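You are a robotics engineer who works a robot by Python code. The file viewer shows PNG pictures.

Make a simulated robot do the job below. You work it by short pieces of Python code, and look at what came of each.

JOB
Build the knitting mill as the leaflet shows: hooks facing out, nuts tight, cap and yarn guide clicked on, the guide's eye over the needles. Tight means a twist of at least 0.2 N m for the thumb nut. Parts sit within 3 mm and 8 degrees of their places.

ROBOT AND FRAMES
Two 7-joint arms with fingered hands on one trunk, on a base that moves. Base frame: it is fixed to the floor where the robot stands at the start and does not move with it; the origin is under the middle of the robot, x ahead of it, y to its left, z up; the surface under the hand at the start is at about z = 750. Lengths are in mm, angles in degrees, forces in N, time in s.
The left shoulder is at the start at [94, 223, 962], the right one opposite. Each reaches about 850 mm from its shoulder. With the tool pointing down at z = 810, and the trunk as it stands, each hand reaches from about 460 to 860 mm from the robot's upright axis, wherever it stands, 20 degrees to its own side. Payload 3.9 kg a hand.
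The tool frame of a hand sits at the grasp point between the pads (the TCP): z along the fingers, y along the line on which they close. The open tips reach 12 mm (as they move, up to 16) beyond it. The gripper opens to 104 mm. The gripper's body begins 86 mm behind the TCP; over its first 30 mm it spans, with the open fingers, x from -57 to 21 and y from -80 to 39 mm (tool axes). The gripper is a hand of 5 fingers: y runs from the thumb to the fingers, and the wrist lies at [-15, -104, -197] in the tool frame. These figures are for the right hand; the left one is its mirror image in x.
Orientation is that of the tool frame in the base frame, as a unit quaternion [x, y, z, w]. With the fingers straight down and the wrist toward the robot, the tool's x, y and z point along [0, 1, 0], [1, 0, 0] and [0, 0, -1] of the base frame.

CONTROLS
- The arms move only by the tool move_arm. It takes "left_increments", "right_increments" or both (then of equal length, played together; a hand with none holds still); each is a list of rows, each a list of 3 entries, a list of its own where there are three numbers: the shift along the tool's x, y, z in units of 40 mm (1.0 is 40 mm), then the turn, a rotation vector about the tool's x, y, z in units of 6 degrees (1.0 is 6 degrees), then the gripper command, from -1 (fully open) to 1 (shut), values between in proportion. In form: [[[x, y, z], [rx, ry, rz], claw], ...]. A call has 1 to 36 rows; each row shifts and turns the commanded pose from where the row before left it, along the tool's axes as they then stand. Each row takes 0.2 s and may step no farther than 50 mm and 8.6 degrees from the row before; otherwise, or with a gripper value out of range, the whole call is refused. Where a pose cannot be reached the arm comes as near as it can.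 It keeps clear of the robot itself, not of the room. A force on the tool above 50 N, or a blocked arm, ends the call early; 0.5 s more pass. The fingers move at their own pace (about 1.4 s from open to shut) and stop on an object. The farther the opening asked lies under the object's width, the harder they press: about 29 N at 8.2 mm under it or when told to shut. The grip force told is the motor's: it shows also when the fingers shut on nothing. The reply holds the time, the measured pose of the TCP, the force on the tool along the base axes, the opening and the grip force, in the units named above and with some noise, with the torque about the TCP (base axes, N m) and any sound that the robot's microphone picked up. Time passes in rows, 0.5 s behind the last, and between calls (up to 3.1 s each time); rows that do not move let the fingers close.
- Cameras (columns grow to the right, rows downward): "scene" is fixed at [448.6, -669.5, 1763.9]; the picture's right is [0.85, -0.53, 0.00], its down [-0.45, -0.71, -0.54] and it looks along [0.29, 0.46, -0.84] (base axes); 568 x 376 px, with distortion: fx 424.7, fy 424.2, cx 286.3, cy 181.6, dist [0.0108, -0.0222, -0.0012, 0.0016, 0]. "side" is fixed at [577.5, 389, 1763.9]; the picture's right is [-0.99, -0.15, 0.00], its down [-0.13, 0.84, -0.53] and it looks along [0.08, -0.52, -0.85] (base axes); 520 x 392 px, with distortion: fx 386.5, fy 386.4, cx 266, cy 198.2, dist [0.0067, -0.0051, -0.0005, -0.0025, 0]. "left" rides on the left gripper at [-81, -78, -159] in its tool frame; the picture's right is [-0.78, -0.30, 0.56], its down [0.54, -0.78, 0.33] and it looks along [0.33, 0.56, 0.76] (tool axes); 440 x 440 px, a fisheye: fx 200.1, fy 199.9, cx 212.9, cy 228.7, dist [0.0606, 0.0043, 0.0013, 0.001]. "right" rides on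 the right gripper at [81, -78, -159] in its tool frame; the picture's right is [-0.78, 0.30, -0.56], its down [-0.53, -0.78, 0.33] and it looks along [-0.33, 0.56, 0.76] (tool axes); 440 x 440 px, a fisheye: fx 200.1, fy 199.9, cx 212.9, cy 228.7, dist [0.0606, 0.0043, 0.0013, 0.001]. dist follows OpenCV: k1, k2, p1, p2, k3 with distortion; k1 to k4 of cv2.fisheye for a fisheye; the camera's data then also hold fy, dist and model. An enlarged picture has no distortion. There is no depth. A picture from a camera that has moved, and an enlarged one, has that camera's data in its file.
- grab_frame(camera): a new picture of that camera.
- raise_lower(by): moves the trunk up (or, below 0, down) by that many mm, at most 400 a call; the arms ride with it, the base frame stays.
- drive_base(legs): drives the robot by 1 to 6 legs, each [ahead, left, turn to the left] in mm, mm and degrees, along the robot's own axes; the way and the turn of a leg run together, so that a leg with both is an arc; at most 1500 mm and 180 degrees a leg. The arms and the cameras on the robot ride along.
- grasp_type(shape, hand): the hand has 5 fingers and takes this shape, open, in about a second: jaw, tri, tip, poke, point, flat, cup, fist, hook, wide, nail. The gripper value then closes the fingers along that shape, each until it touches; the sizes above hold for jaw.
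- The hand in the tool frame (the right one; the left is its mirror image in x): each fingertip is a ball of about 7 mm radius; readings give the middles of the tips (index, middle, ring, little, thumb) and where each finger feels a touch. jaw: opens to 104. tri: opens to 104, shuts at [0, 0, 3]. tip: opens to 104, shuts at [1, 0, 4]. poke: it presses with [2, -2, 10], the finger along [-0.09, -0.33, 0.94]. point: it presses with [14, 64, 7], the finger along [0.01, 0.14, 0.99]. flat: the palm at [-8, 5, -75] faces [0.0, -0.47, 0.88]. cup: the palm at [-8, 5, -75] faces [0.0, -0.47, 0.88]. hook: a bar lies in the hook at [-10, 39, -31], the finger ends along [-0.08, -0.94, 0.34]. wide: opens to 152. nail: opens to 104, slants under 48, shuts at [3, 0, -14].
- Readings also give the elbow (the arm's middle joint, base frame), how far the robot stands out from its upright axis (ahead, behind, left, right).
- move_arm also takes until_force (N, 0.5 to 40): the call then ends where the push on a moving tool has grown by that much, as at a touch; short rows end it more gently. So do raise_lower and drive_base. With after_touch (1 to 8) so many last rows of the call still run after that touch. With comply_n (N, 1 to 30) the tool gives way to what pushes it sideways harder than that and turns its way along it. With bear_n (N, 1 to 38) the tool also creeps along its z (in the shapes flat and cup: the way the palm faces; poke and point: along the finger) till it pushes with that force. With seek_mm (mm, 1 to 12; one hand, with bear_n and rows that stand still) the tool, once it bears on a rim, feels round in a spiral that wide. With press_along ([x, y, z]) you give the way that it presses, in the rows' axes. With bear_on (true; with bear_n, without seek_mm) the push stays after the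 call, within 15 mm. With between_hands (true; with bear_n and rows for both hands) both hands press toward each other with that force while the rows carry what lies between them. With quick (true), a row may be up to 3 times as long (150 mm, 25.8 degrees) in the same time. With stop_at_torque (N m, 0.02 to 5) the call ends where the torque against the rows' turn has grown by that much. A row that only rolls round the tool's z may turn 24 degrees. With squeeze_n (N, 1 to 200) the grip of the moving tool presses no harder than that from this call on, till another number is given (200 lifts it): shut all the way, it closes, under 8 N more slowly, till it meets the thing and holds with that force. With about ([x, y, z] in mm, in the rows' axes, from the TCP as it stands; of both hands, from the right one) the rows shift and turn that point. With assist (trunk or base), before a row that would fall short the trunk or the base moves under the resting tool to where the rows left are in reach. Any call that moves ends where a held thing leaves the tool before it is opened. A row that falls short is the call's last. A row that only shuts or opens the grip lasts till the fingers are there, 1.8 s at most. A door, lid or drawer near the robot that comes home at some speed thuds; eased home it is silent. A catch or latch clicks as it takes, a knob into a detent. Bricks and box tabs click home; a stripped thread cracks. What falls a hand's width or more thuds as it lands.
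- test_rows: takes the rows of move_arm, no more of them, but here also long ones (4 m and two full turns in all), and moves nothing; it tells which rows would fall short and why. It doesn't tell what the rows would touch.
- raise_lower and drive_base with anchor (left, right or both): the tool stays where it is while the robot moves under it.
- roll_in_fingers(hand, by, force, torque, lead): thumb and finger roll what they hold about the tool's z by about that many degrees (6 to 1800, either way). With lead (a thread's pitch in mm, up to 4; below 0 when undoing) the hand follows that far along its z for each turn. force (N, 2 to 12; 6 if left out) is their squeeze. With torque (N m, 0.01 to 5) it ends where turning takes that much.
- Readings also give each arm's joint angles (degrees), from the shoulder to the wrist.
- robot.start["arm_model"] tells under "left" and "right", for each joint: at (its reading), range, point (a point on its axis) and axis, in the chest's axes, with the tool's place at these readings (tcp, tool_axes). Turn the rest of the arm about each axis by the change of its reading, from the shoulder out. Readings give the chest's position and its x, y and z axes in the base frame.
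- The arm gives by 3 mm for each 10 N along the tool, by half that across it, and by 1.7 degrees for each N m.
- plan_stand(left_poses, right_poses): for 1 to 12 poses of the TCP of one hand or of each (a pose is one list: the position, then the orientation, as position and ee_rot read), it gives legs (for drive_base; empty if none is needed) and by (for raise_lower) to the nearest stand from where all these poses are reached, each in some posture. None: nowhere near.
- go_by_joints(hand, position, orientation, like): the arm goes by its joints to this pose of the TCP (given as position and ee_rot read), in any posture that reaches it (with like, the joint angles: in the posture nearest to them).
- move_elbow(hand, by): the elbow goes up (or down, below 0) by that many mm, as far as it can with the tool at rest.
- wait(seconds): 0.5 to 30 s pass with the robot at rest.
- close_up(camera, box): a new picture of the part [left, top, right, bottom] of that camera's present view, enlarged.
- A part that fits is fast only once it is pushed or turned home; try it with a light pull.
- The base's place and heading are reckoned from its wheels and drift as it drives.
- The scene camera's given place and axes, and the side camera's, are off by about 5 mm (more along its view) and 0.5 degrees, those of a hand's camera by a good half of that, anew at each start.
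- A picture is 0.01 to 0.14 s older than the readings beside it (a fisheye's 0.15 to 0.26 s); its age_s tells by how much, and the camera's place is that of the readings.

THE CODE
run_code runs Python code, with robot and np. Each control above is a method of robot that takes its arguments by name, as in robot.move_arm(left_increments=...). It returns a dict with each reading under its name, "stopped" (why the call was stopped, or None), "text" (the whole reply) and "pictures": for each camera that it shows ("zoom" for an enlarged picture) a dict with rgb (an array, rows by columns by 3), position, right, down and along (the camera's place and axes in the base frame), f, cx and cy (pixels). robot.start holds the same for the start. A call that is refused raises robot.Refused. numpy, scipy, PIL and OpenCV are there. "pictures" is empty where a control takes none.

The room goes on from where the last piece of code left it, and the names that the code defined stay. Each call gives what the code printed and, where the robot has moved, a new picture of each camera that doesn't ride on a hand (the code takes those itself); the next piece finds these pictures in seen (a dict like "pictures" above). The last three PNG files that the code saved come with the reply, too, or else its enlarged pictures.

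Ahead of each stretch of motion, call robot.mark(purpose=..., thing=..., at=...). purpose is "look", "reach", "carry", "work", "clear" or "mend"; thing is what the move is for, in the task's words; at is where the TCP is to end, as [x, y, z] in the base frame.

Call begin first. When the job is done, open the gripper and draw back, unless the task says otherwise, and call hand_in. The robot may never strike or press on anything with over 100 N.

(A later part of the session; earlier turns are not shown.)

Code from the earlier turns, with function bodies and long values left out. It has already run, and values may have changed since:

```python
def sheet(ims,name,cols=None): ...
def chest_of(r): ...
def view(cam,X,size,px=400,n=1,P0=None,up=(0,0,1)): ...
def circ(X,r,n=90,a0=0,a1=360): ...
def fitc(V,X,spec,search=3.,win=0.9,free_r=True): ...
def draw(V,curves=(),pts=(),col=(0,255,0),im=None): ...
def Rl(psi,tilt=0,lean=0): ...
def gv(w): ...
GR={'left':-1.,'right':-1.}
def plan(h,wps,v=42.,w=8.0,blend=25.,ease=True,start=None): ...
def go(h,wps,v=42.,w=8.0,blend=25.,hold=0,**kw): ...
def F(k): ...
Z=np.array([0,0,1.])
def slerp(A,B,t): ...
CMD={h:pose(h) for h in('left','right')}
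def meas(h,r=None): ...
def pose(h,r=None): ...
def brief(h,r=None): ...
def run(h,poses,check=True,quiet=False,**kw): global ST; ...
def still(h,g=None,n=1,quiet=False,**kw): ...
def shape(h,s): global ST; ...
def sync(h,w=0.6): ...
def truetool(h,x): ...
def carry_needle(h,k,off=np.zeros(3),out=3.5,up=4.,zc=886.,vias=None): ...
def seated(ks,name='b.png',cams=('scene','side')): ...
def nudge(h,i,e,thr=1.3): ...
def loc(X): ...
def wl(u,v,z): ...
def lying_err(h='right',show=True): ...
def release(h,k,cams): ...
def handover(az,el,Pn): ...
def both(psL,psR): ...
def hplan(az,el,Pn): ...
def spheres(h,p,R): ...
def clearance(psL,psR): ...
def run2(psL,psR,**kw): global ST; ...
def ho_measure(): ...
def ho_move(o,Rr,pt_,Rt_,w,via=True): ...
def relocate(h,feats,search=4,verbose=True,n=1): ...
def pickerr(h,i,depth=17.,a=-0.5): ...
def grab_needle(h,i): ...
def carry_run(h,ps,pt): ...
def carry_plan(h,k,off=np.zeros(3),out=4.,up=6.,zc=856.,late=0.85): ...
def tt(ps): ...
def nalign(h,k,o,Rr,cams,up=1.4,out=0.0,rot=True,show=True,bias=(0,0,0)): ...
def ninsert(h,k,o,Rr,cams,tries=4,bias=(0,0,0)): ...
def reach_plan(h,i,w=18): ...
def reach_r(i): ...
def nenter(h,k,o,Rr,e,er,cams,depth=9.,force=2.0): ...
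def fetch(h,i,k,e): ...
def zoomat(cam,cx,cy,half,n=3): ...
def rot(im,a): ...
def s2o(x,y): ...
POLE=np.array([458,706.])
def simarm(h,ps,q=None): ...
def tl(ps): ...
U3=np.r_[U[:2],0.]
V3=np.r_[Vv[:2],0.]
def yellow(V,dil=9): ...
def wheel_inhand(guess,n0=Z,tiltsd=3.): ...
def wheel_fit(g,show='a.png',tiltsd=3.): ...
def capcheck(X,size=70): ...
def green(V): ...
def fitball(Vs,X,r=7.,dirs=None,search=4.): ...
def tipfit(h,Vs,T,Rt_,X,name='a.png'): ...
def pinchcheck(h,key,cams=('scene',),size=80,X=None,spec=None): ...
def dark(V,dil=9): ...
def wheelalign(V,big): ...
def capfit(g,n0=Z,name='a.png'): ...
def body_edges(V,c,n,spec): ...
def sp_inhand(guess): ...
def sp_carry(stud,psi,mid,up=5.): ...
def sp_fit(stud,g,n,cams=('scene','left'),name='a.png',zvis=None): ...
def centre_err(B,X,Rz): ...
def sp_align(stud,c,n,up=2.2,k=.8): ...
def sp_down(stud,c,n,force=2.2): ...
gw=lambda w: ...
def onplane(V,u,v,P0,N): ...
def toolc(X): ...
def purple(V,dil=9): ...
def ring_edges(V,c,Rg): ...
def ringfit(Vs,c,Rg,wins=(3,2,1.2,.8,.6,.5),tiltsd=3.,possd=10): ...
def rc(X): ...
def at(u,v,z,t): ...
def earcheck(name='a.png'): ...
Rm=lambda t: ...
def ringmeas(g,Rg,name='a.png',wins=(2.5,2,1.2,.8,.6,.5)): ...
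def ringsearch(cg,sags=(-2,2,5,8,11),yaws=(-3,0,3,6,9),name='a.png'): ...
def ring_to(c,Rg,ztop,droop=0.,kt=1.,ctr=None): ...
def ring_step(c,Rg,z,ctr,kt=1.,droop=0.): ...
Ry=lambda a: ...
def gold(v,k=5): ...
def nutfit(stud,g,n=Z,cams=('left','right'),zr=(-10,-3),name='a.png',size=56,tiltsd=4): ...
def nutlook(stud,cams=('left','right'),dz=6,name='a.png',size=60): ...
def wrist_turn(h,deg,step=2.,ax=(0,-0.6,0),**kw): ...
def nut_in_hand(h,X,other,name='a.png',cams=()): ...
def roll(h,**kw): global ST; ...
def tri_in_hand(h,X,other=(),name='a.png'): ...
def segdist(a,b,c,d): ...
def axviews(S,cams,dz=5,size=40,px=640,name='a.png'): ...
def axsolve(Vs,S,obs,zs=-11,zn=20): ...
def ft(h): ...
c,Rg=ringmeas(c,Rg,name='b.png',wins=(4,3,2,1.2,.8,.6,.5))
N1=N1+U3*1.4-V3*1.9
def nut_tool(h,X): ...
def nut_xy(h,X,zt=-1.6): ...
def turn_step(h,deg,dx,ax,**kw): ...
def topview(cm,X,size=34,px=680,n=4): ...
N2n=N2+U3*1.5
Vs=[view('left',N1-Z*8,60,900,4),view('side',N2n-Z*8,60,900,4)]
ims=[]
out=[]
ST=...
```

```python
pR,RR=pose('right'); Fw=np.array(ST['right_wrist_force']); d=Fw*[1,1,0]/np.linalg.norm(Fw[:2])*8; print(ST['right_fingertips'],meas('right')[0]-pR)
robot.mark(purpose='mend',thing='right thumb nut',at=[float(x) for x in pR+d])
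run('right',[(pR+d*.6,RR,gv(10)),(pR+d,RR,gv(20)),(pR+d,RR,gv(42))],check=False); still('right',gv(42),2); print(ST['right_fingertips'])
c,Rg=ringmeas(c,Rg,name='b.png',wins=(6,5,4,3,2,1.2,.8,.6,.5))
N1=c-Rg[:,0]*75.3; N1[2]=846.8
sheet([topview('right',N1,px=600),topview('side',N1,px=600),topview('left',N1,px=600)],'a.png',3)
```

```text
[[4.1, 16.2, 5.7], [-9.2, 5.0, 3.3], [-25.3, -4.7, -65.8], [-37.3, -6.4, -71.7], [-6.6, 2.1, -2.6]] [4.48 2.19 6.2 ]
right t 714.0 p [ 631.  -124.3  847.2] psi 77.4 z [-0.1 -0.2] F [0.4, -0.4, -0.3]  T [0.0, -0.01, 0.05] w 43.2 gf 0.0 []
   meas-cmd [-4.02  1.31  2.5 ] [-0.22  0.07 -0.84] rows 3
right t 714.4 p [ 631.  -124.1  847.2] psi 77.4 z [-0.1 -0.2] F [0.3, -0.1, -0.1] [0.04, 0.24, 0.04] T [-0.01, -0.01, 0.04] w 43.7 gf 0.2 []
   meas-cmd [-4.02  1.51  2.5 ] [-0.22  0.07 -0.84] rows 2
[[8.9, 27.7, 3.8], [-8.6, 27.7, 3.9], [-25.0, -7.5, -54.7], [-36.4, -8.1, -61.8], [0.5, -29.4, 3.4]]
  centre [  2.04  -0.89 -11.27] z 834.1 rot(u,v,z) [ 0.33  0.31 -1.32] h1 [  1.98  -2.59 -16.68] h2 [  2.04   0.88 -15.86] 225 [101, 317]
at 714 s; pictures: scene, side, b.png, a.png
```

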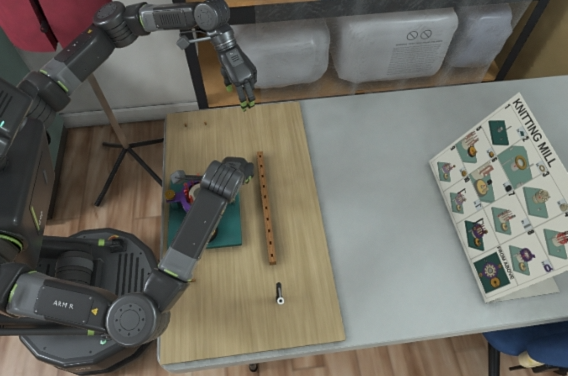

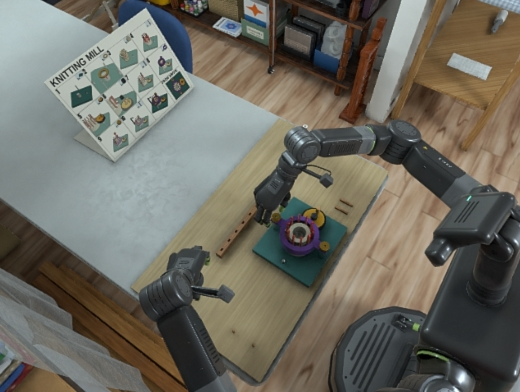

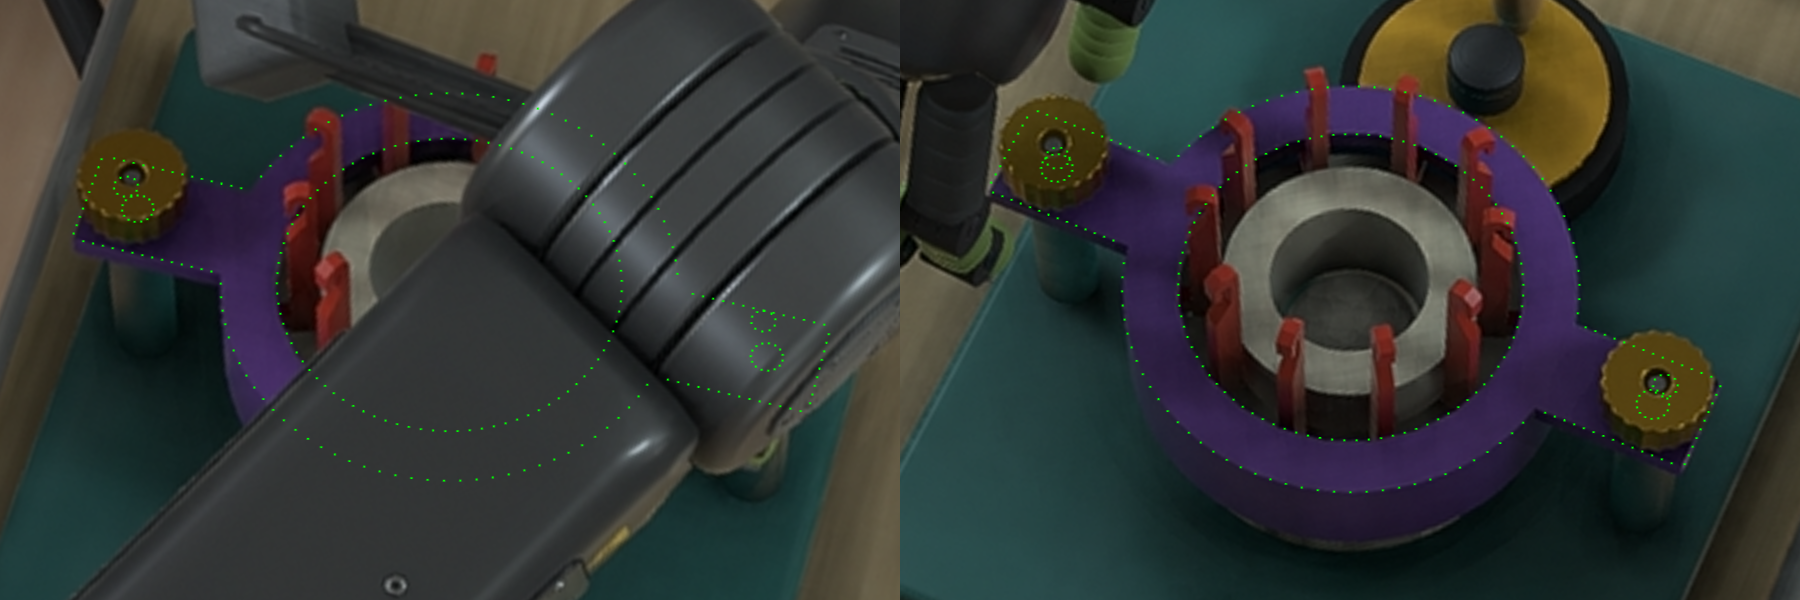

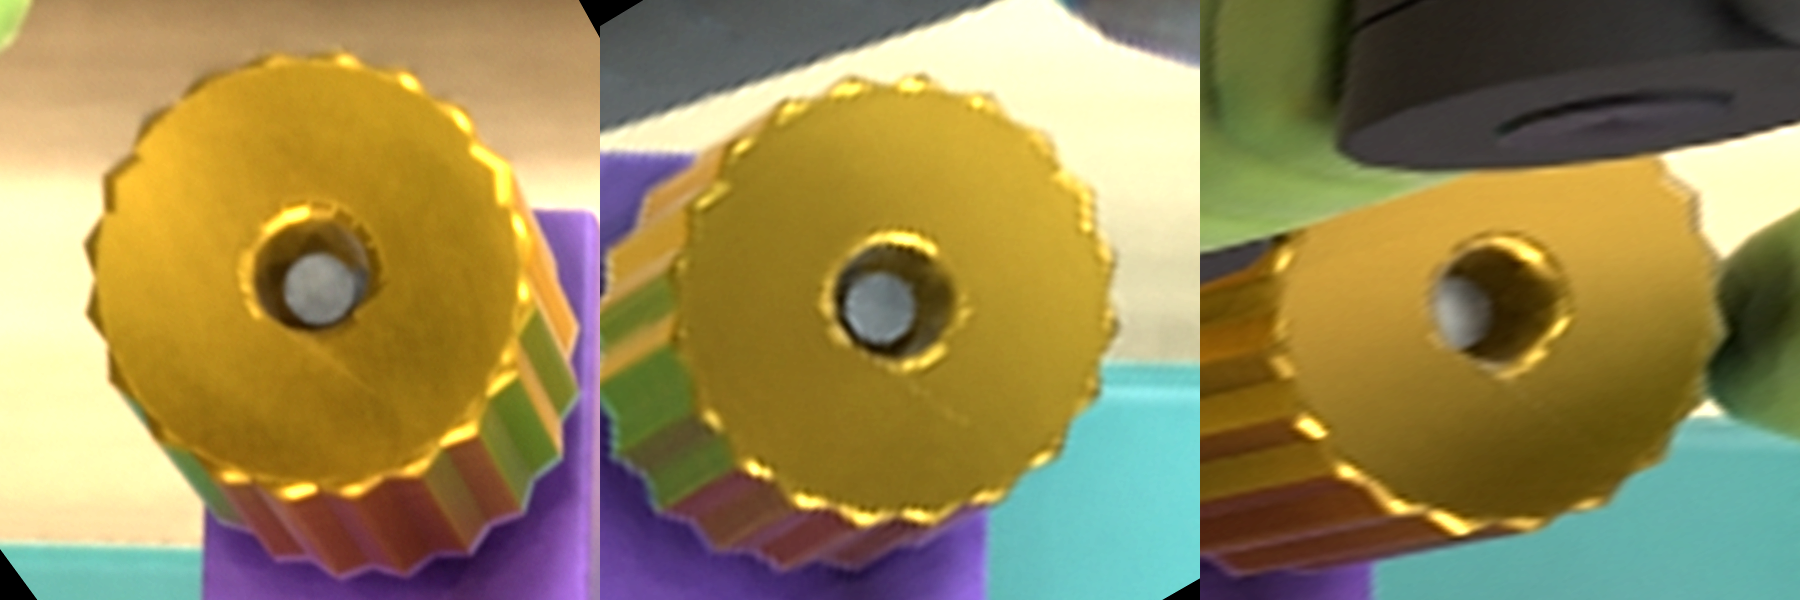

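```python
V=view('right',N1,80,800,3); Xf,sp,q=fitc(V,N1,[(12.4,0,'all'),(3.6,0,'all')],search=4,free_r=False); pt_,Rt_=truetool('right',np.zeros(6)); nt=Rt_.T@(Xf-pt_); print('nut in camera-tool frame',nt,q)
pR,RR=pose('right'); Rt1=Rl(101)
A=pR+RR@np.r_[nt[:2],0]; tgt=A-Rt1@np.array([0.2,0.6,0])-Z*0.6
robot.mark(purpose='mend',thing='right thumb nut',at=[float(x) for x in tgt])
go('right',[(pR+Z*12,RR,None),(tgt+Z*28,Rt1,gv(55))],v=12,blend=6)
shape('right','tip'); p0=pose('right')[0]
ps=[(p0+(tgt-p0)*t,Rt1,gv(w)) for t,w in((0,80),(.05,62),(.12,46),(.22,38),(.4,34),(.6,34),(.8,34),(.93,34),(1,34),(1,34),(1,34))]
run('right',ps,check=False)
e,Xf=nut_in_hand('right',N1,('left',))
```

```text
nut in camera-tool frame [ 8.24 -1.77 -1.16] 0.3237013895249433
right t 715.8 p [ 625.4 -121.7  874.4] psi 100.6 z [-0.2 -0.1] F [-0.4, 0.1, 1.4]  T [0.02, -0.01, 0.01] w 54.0 gf 0.0 []
   meas-cmd [-2.    1.06  2.3 ] [-0.09  0.24 -0.44] rows 5
right t 719.7 p [ 625.1 -120.   845.7] psi 100.3 z [-0.4 -0.1] F [-0.4, -0.6, 0.1] [-0.39, -0.21, 0.52] T [0.01, 0.0, -0.02] w 36.1 gf 0.3 []
   meas-cmd [-2.3   2.76  1.6 ] [-0.07  0.36 -0.66] rows 11
  tip 0 [-0.59 23.74  5.03] vs model [-0.06  0.37 -0.  ]
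  tip 4 [ -1.91 -24.53   5.23] vs model [-0.68  0.59 -0.01]
  nut seen at [-1.24 -0.48  0.  ] 0.29
  pinch centre - nut top [-1.25 -0.29  5.13]
at 720 s; pictures: scene, side, a.png
```

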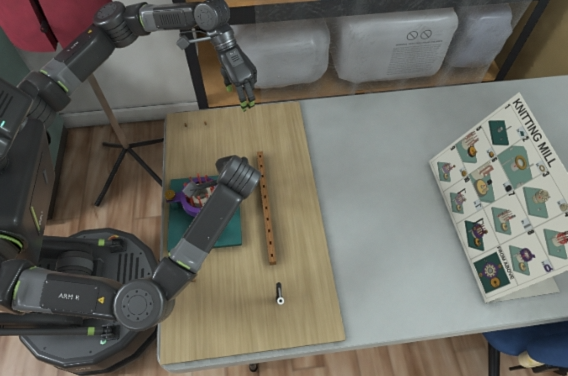

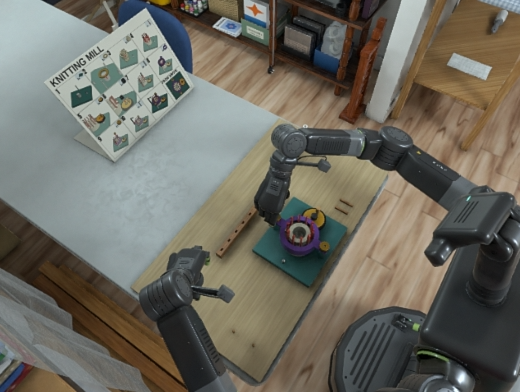

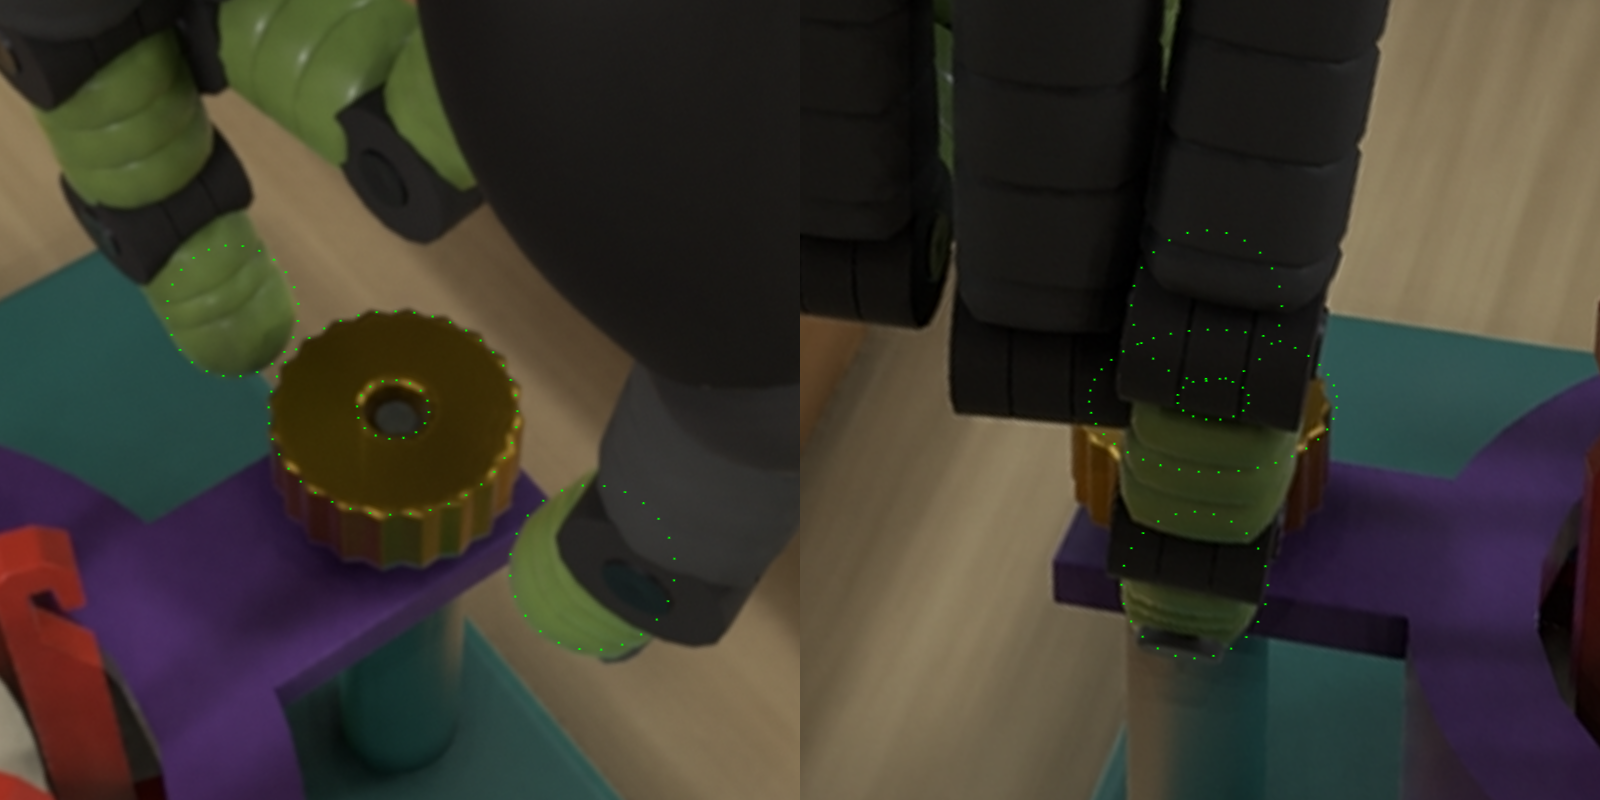

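```python
robot.mark(purpose='work',thing='right thumb nut',at=[float(x) for x in meas('right')[0]])
cm0=pose('right'); 
roll('right',by=200,force=12); CMD['right']=cm0
sheet([topview('right',N1,px=600)],'a.png',1)
```

```text
right t 739.2 p [ 625.1 -120.   845.8] psi 100.3 z [-0.4 -0.1] F [1.2, 0.4, -0.3] [-0.44, 0.04, 0.16] T [0.0, -0.05, 0.04] w 31.7 gf 0.1 ['fingers rolled: 200.0', 'strokes: 8']

fingers rolled: 200.0
strokes: 8 [[6.7, 22.2, 4.3], [-8.9, -3.8, -51.2], [-24.5, -5.6, -57.9], [-37.3, -6.8, -65.6], [-6.9, -20.6, 3.4]]
at 739 s; pictures: scene, side, a.png
```

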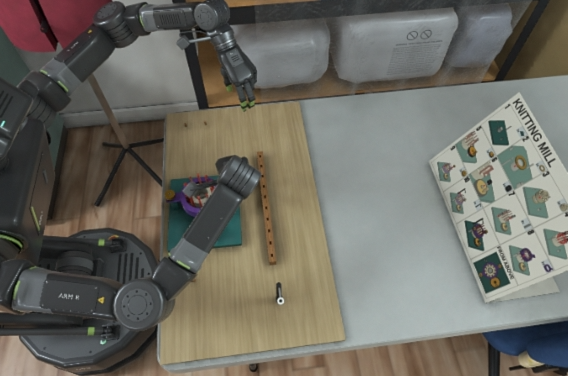

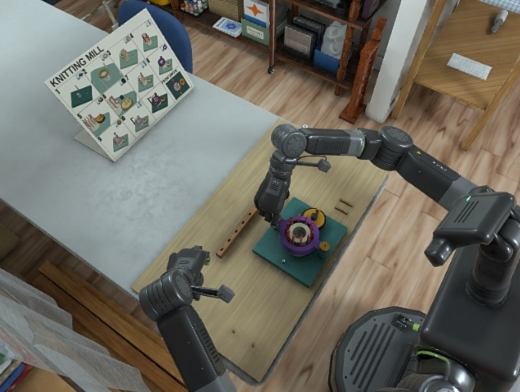

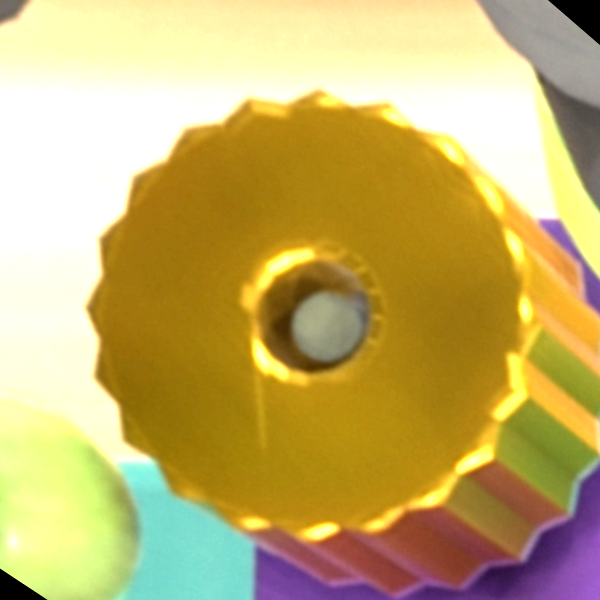

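```python
G0=F('gtop')
Vs=[view('scene',G0-Z*50,130,900,4),view('side',G0-Z*50,130,900,4)]
sheet([np.clip(255*(v['rgb']/255.)**.7,0,255).astype(np.uint8)[:,200:700] for v in Vs],'a.png',2)
Vs=[view('scene',G0-V3*15-Z*5,60,600,4),view('side',G0-V3*15-Z*5,60,600,4),view('side',F('pin')-Z*6,40,600,4),view('left',F('pin')-Z*6,40,600,4),view('scene',G0-Z*100,40,600,4),view('side',G0-Z*100,40,600,4)]
sheet([np.clip(255*(v['rgb']/255.)**.65,0,255).astype(np.uint8) for v in Vs],'b.png',3)
```

```text
at 739 s; pictures: a.png, b.png
```

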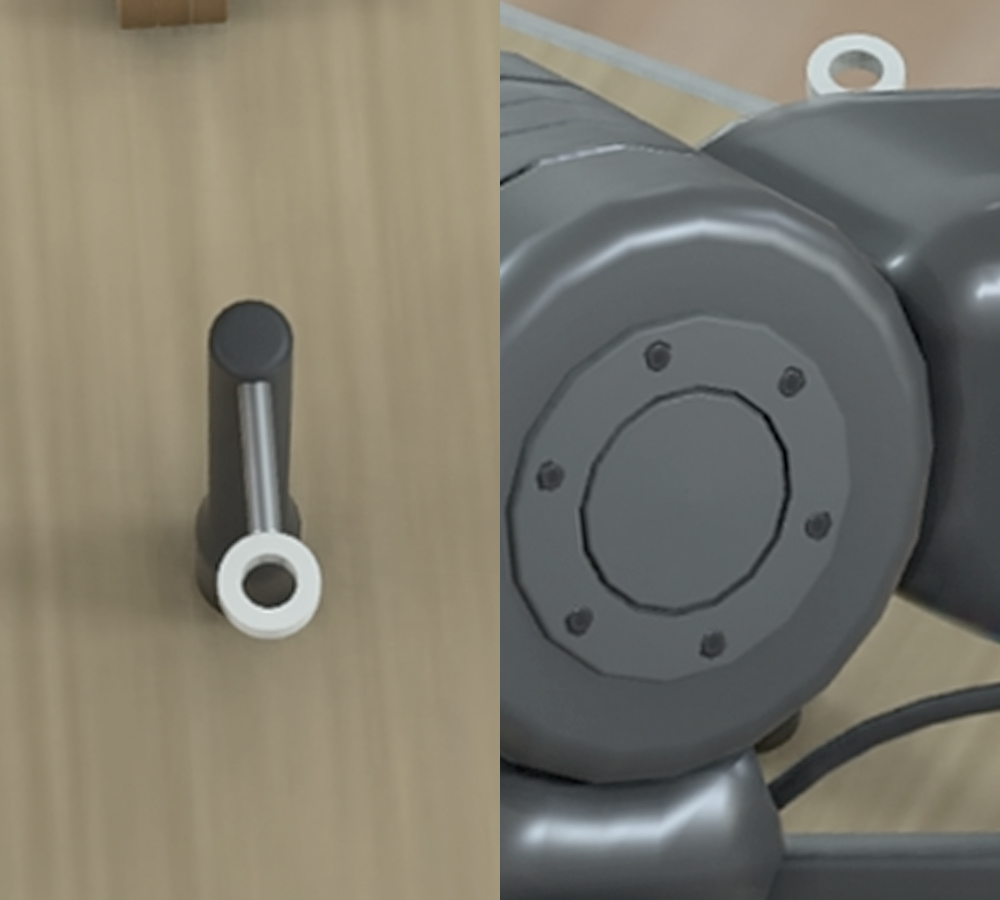

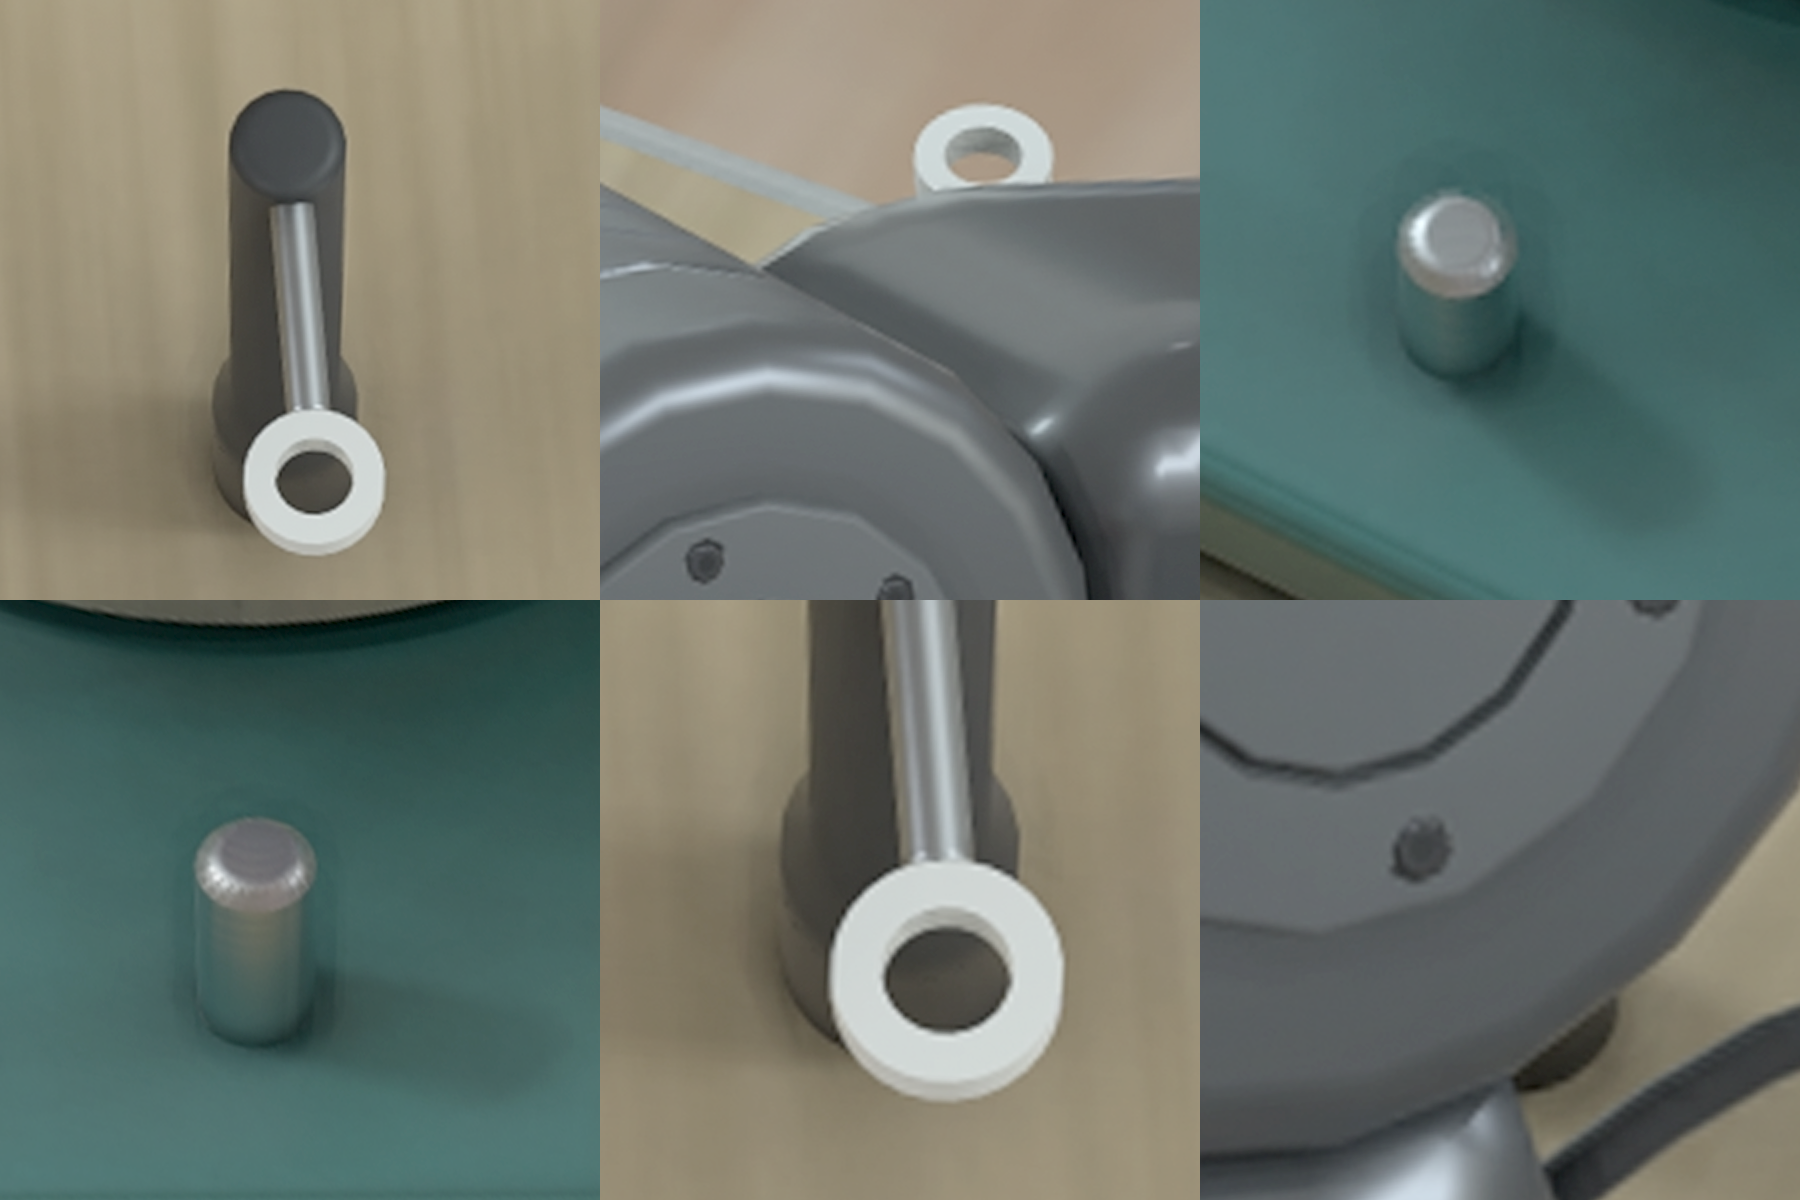

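```python
CMD['right']=meas('right'); sync('left',.8); pR,RR=pose('right'); pL,RL=pose('left'); ch=chest_of(ST)
RG=Rl(22); tG=G0+Z*16-RG@np.array([1.0,1.0,3.6])
RL1=Rl(-83); tL=N1-RL1@np.array([1.0,1.6,0]); tL[2]=846.2
psR=[(pR+Z*d,RR,gv(34)) for d in (5,16)]
psR+=plan('right',[(pR+Z*50+U3*5-V3*8,Rl(95),gv(36)),(tG+Z*32+V3*40,Rl(40),None),(tG,RG,None)],v=34,start=(psR[-1][0],RR)); psR+=[psR[-1]]*2
psL=[(pL,RL,GR['left'])]*3+plan('left',[(tL+Z*50+V3*40,Rl(-80),gv(42)),(tL+Z*24,RL1,gv(33)),(tL+Z*12,RL1,gv(33))],v=26); psL+=[psL[-1]]*2
print(len(psL),len(psR),clearance(*both(psL,psR)))
print(tl(psL+[(tL,Rl(a),1.) for a in range(-83,-130,-7)]),tt(psR))
o=simarm('left',psL); print(np.round([np.linalg.norm(e[2][:2]-POLE[:2]) for e in o]))
robot.mark(purpose='reach',thing='right thumb nut',at=[float(x) for x in tL])
if clearance(*both(psL,psR)).min()>45: run2(psL,psR)
def nut_cam(h,X):
    V=view(h,X,80,800,3); Xf,sp,q=fitc(V,X,[(12.4,0,'all'),(3.6,0,'all')],search=4,free_r=False); pt_,Rt_=truetool(h,np.zeros(6)); nt=Rt_.T@(Xf-pt_); print('  nut in camera-tool frame',nt,round(q,2)); return nt,draw(V,[circ(Xf,12.4,40)])
nt,im=nut_cam('left',N1); sheet([im,draw(view('scene',N1,80,800,3),[circ(N1,12.4,40)])],'a.png')
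```

```text
17 16 [178. 177. 179. 183. 186. 189. 193. 201. 211. 221. 233. 209. 189. 176. 178. 178. 178.]
every row is in reach every row is in reach
[315. 315. 315. 319. 329. 340. 352. 365. 380. 395. 412. 429. 446. 460. 462. 462. 462.]
left t 743.9 p [ 623.5 -120.   857.3] psi -83.1 z [-0.2  0. ] F [0.1, 0.6, 0.4] [0.16, 0.03, -0.06] T [0.02, 0.02, 0.0] w 31.4 gf 0.0 []
right t 743.9 p [ 592.9 -407.2  890.7] psi 22.1 z [0.2 0.1] F [0.1, 0.2, -0.2] [-0.05, 0.25, 0.07] T [0.01, -0.01, 0.0] w 34.0 gf 0.0 []
  nut in camera-tool frame [-0.29 -0.7  11.1 ] 0.46
at 744 s; pictures: scene, side, a.png
```

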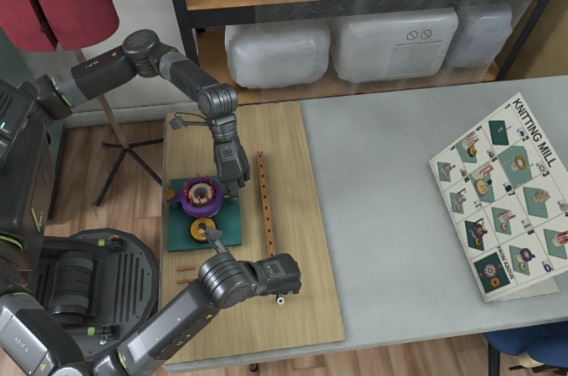

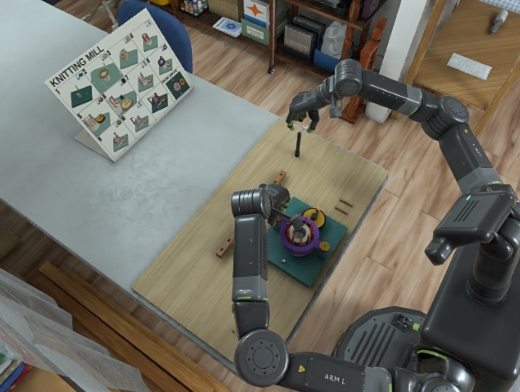

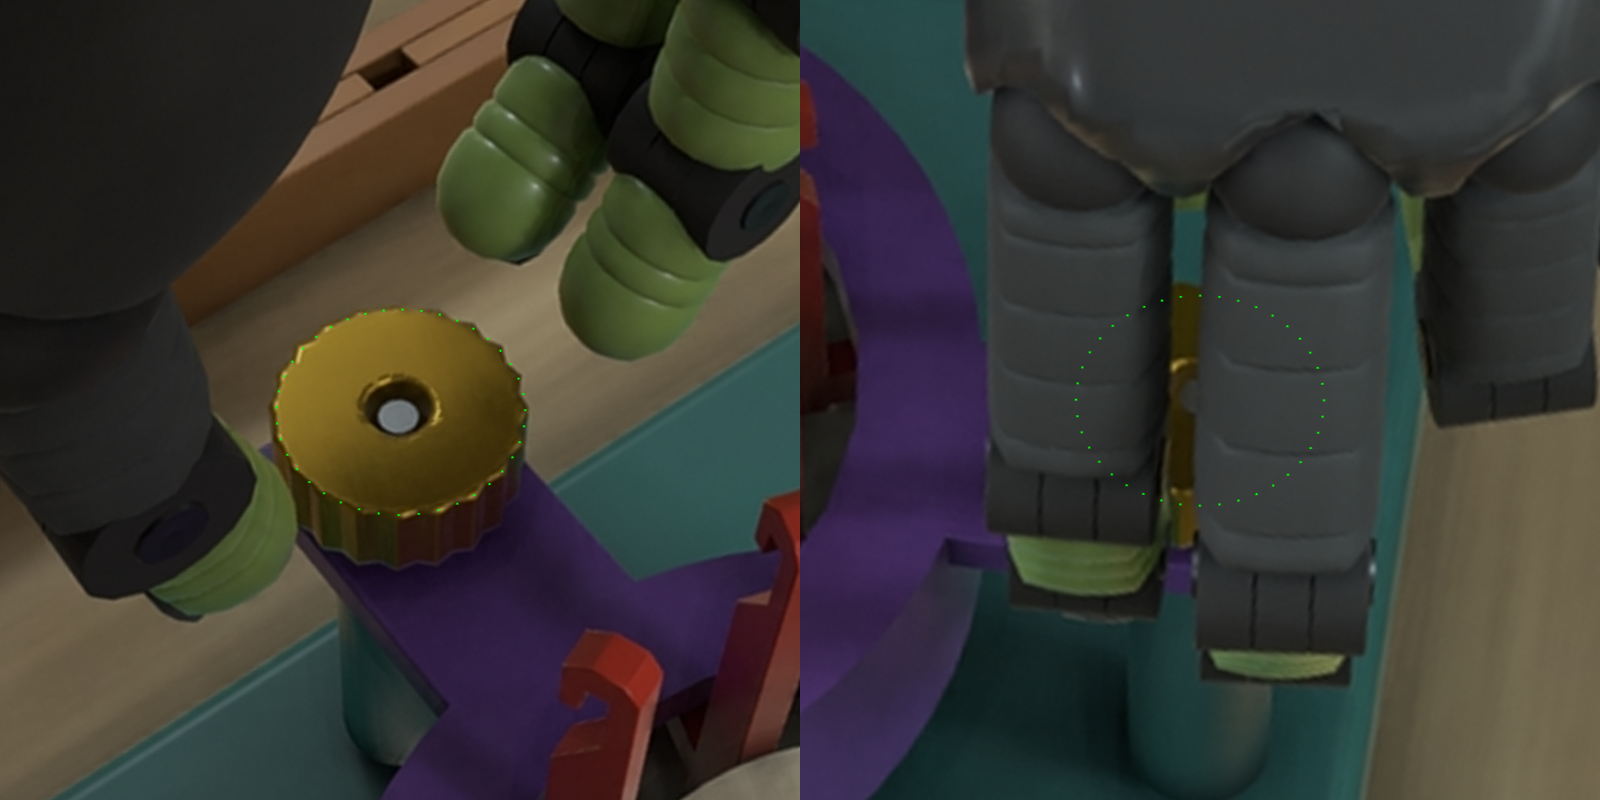

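```python
pL,RL=pose('left'); d=RL@np.array([-0.2,-2.4,0])-Z*11.2
run('left',[(pL+d*np.array([min(1,1.7*t),min(1,1.7*t),t]),RL,gv(31)) for t in (.2,.5,.8,1,1,1)],check=False)
nt,im=nut_cam('left',N1); sheet([im,draw(view('scene',N1,80,800,3),[circ(N1,12.4,40)])],'a.png')
e=tri_in_hand('left',N1,(),name='b.png')
```

```text
left t 745.1 p [ 625.9 -115.5  846.5] psi -83.1 z [-0.2  0.1] F [1.0, 0.9, -0.5] [0.31, -0.58, 0.41] T [-0.01, 0.01, -0.01] w 30.7 gf 0.2 []
   meas-cmd [ 0.84  1.06 -0.5 ] [ 0.15  0.21 -0.13] rows 6
  nut in camera-tool frame [-0.63  1.67 -0.92] 0.39
  tip 0 [-8.85 20.16  4.68] vs model [-0.57  1.23 -0.24]
  tip 1 [ 9.89 23.41  4.62] vs model [ 1.37  2.88 -0.3 ]
  tip 4 [ -0.27 -26.49   3.9 ] vs model [ 0.    0.08 -0.03]
  nut seen [-1.77  1.15  0.  ] gaps [2.5 5.9 6. ] centre err [ 0.12 -0.85  4.68]
at 745 s; pictures: scene, side, a.png, b.png
```

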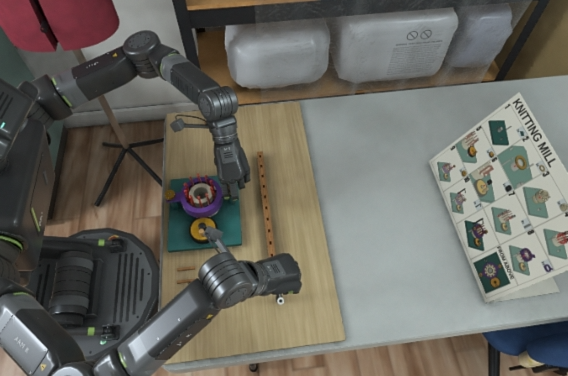

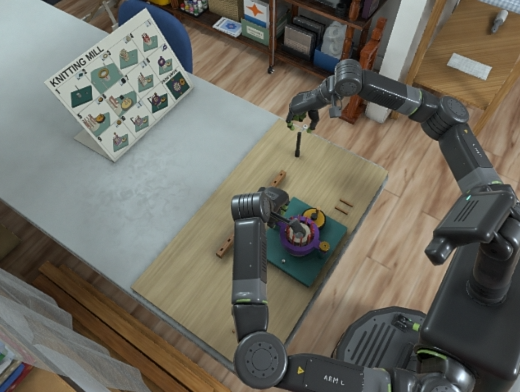

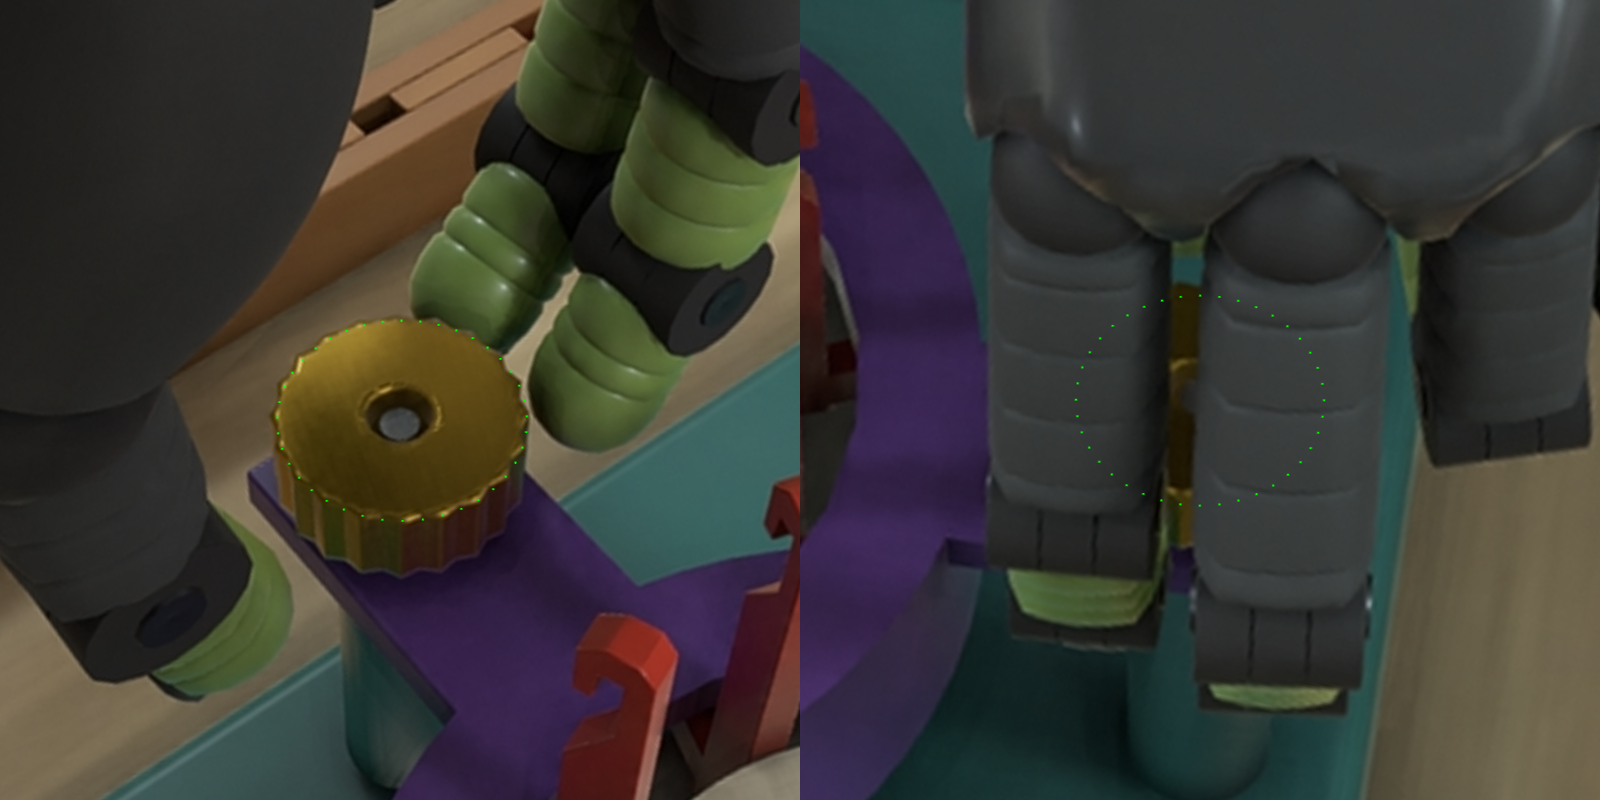

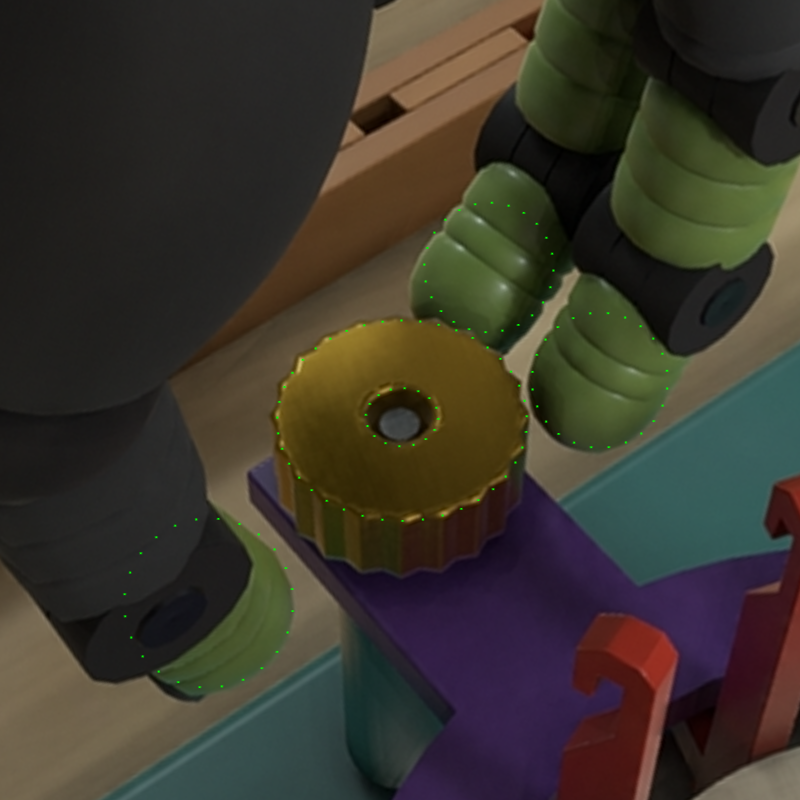

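```python
robot.mark(purpose='work',thing='right thumb nut',at=[float(x) for x in meas('left')[0]])
still('left',1.0,1,squeeze_n=29,quiet=True); still('left',1.0,1,quiet=True); print('closed F',ft('left'),'T',ST['left_wrist_torque'][2],[ST['left_fingertips'][i] for i in(0,1,4)])
done=False; TT=[]
if np.linalg.norm(ft('left')[:2])<5:
    for k,dg in enumerate((9,9,7.2,7.2,7.2)):
        turn_step('left',dg,0.,(0.3,1.5,0),stop_at_torque=0.3); T_=ST['left_wrist_torque'][2]; TT.append(T_)
        print(k,'t',ST['time'],'F',ft('left'),'T',T_,[ST['left_fingertips'][i] for i in(0,1,4)],ST['stopped'])
        if np.linalg.norm(ft('left')[:2])>7.5: print('side load'); break
        if len(TT)>=2 and min(TT[-2:])>=0.26: done=True; break
im1=topview('left',N1,px=600,n=1)
still('left',gv(32),1)
sheet([im1,topview('left',N1,px=600)],'a.png',2); print(done)
```

```text
closed F [0.43 1.65 0.3 ] T 0.0 [[-9.3, 15.9, 3.9], [10.4, 18.0, 4.2], [-0.9, -14.4, 2.8]]
0 t 748.8 F [-2.99  0.28  0.21] T 0.0 [[-9.4, 15.0, 3.9], [10.4, 18.0, 4.2], [-1.1, -13.1, 2.8]] None
1 t 750.3 F [-3.16  0.91  0.19] T 0.11 [[-8.1, 14.2, 3.3], [7.2, 17.8, 3.7], [-3.7, -13.1, 2.1]] None
2 t 751.5 F [-4.12  0.39 -0.39] T 0.25 [[-8.5, 14.0, 3.0], [7.2, 17.8, 3.7], [-3.7, -13.1, 2.1]] None
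3 t 752.7 F [-13.89   0.26   0.65] T 0.06 [[-8.5, 10.2, 2.1], [7.2, 18.5, 4.0], [-1.4, -11.6, 1.9]] None
side load
left t 754.7 p [ 622.4 -113.8  846.3] psi -115.6 z [-0.4  0.3] F [-0.3, 0.3, 0.3] [-1.87, 3.7, 0.03] T [0.02, 0.02, -0.02] w 31.9 gf 0.1 []
   meas-cmd [-3.45  3.09 -0.7 ] [ 0.3   0.37 -0.21] rows 1
False
at 755 s; pictures: scene, side, a.png
```

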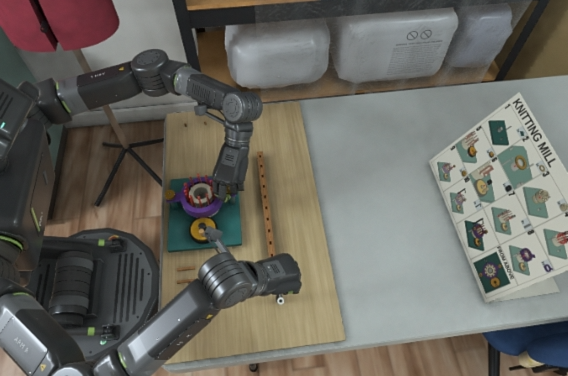

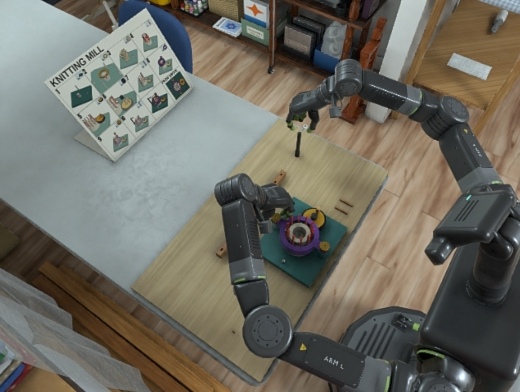

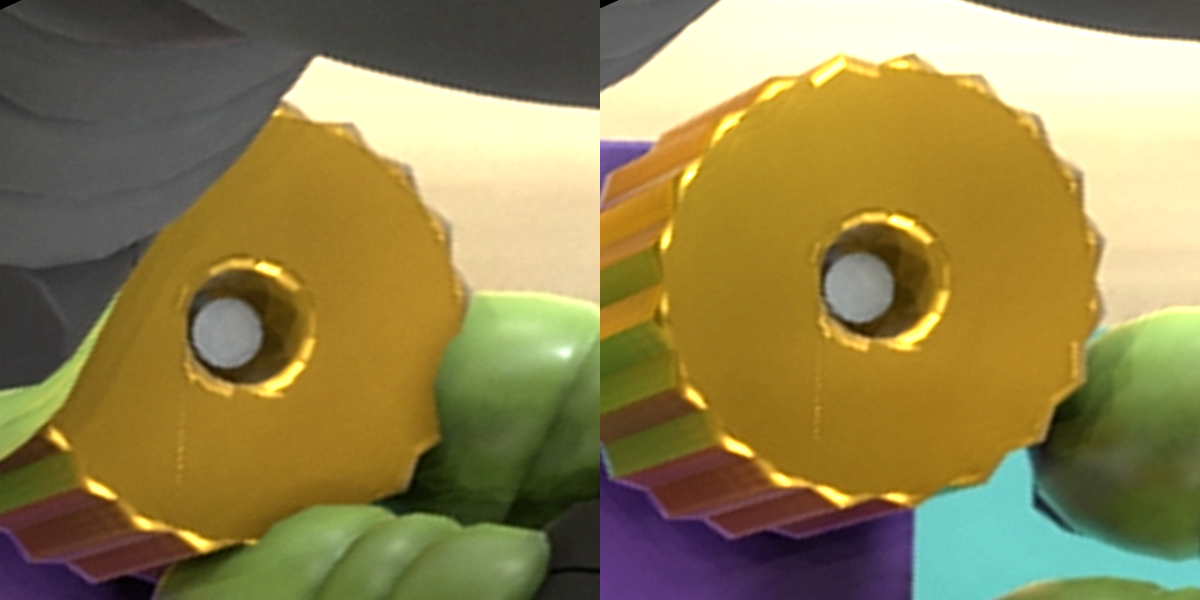

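```python
nt,im=nut_cam('left',N1)
pL,RL=pose('left'); RL1=Rl(-93); A=pL+RL@np.r_[nt[:2]-np.array([.5,.5])*(nt[2]+.3),0]; tgt=A-RL1@np.array([0.1,2.2,0])
back=pL-meas('left')[0]; back[2]=0; print('backlash guess',back)
tgt=tgt-back*0.7
ps=[(pL+(tgt-pL)*min(1,t*1.2),slerp(RL,RL1,t),gv(31)) for t in (.25,.55,.85,1,1,1)]
run('left',ps,check=False)
nt,im=nut_cam('left',N1); sheet([im,draw(view('scene',N1,80,800,3),[circ(N1,12.4,40)])],'a.png')
```

```text
nut in camera-tool frame [ 4.67  0.46 -0.6 ] 0.42
backlash guess [ 3.45 -3.09  0.  ]
left t 756.1 p [ 626.8 -117.5  848.2] psi -93.2 z [ 0.2 -0.3] F [-0.1, 0.1, 0.6] [-0.21, -0.18, 0.39] T [0.02, 0.05, -0.02] w 30.9 gf 0.1 []
   meas-cmd [-0.2  -0.68  1.2 ] [-0.28 -0.17 -0.21] rows 6
  nut in camera-tool frame [0.06 2.35 0.39] 0.36
at 756 s; pictures: scene, side, a.png
```

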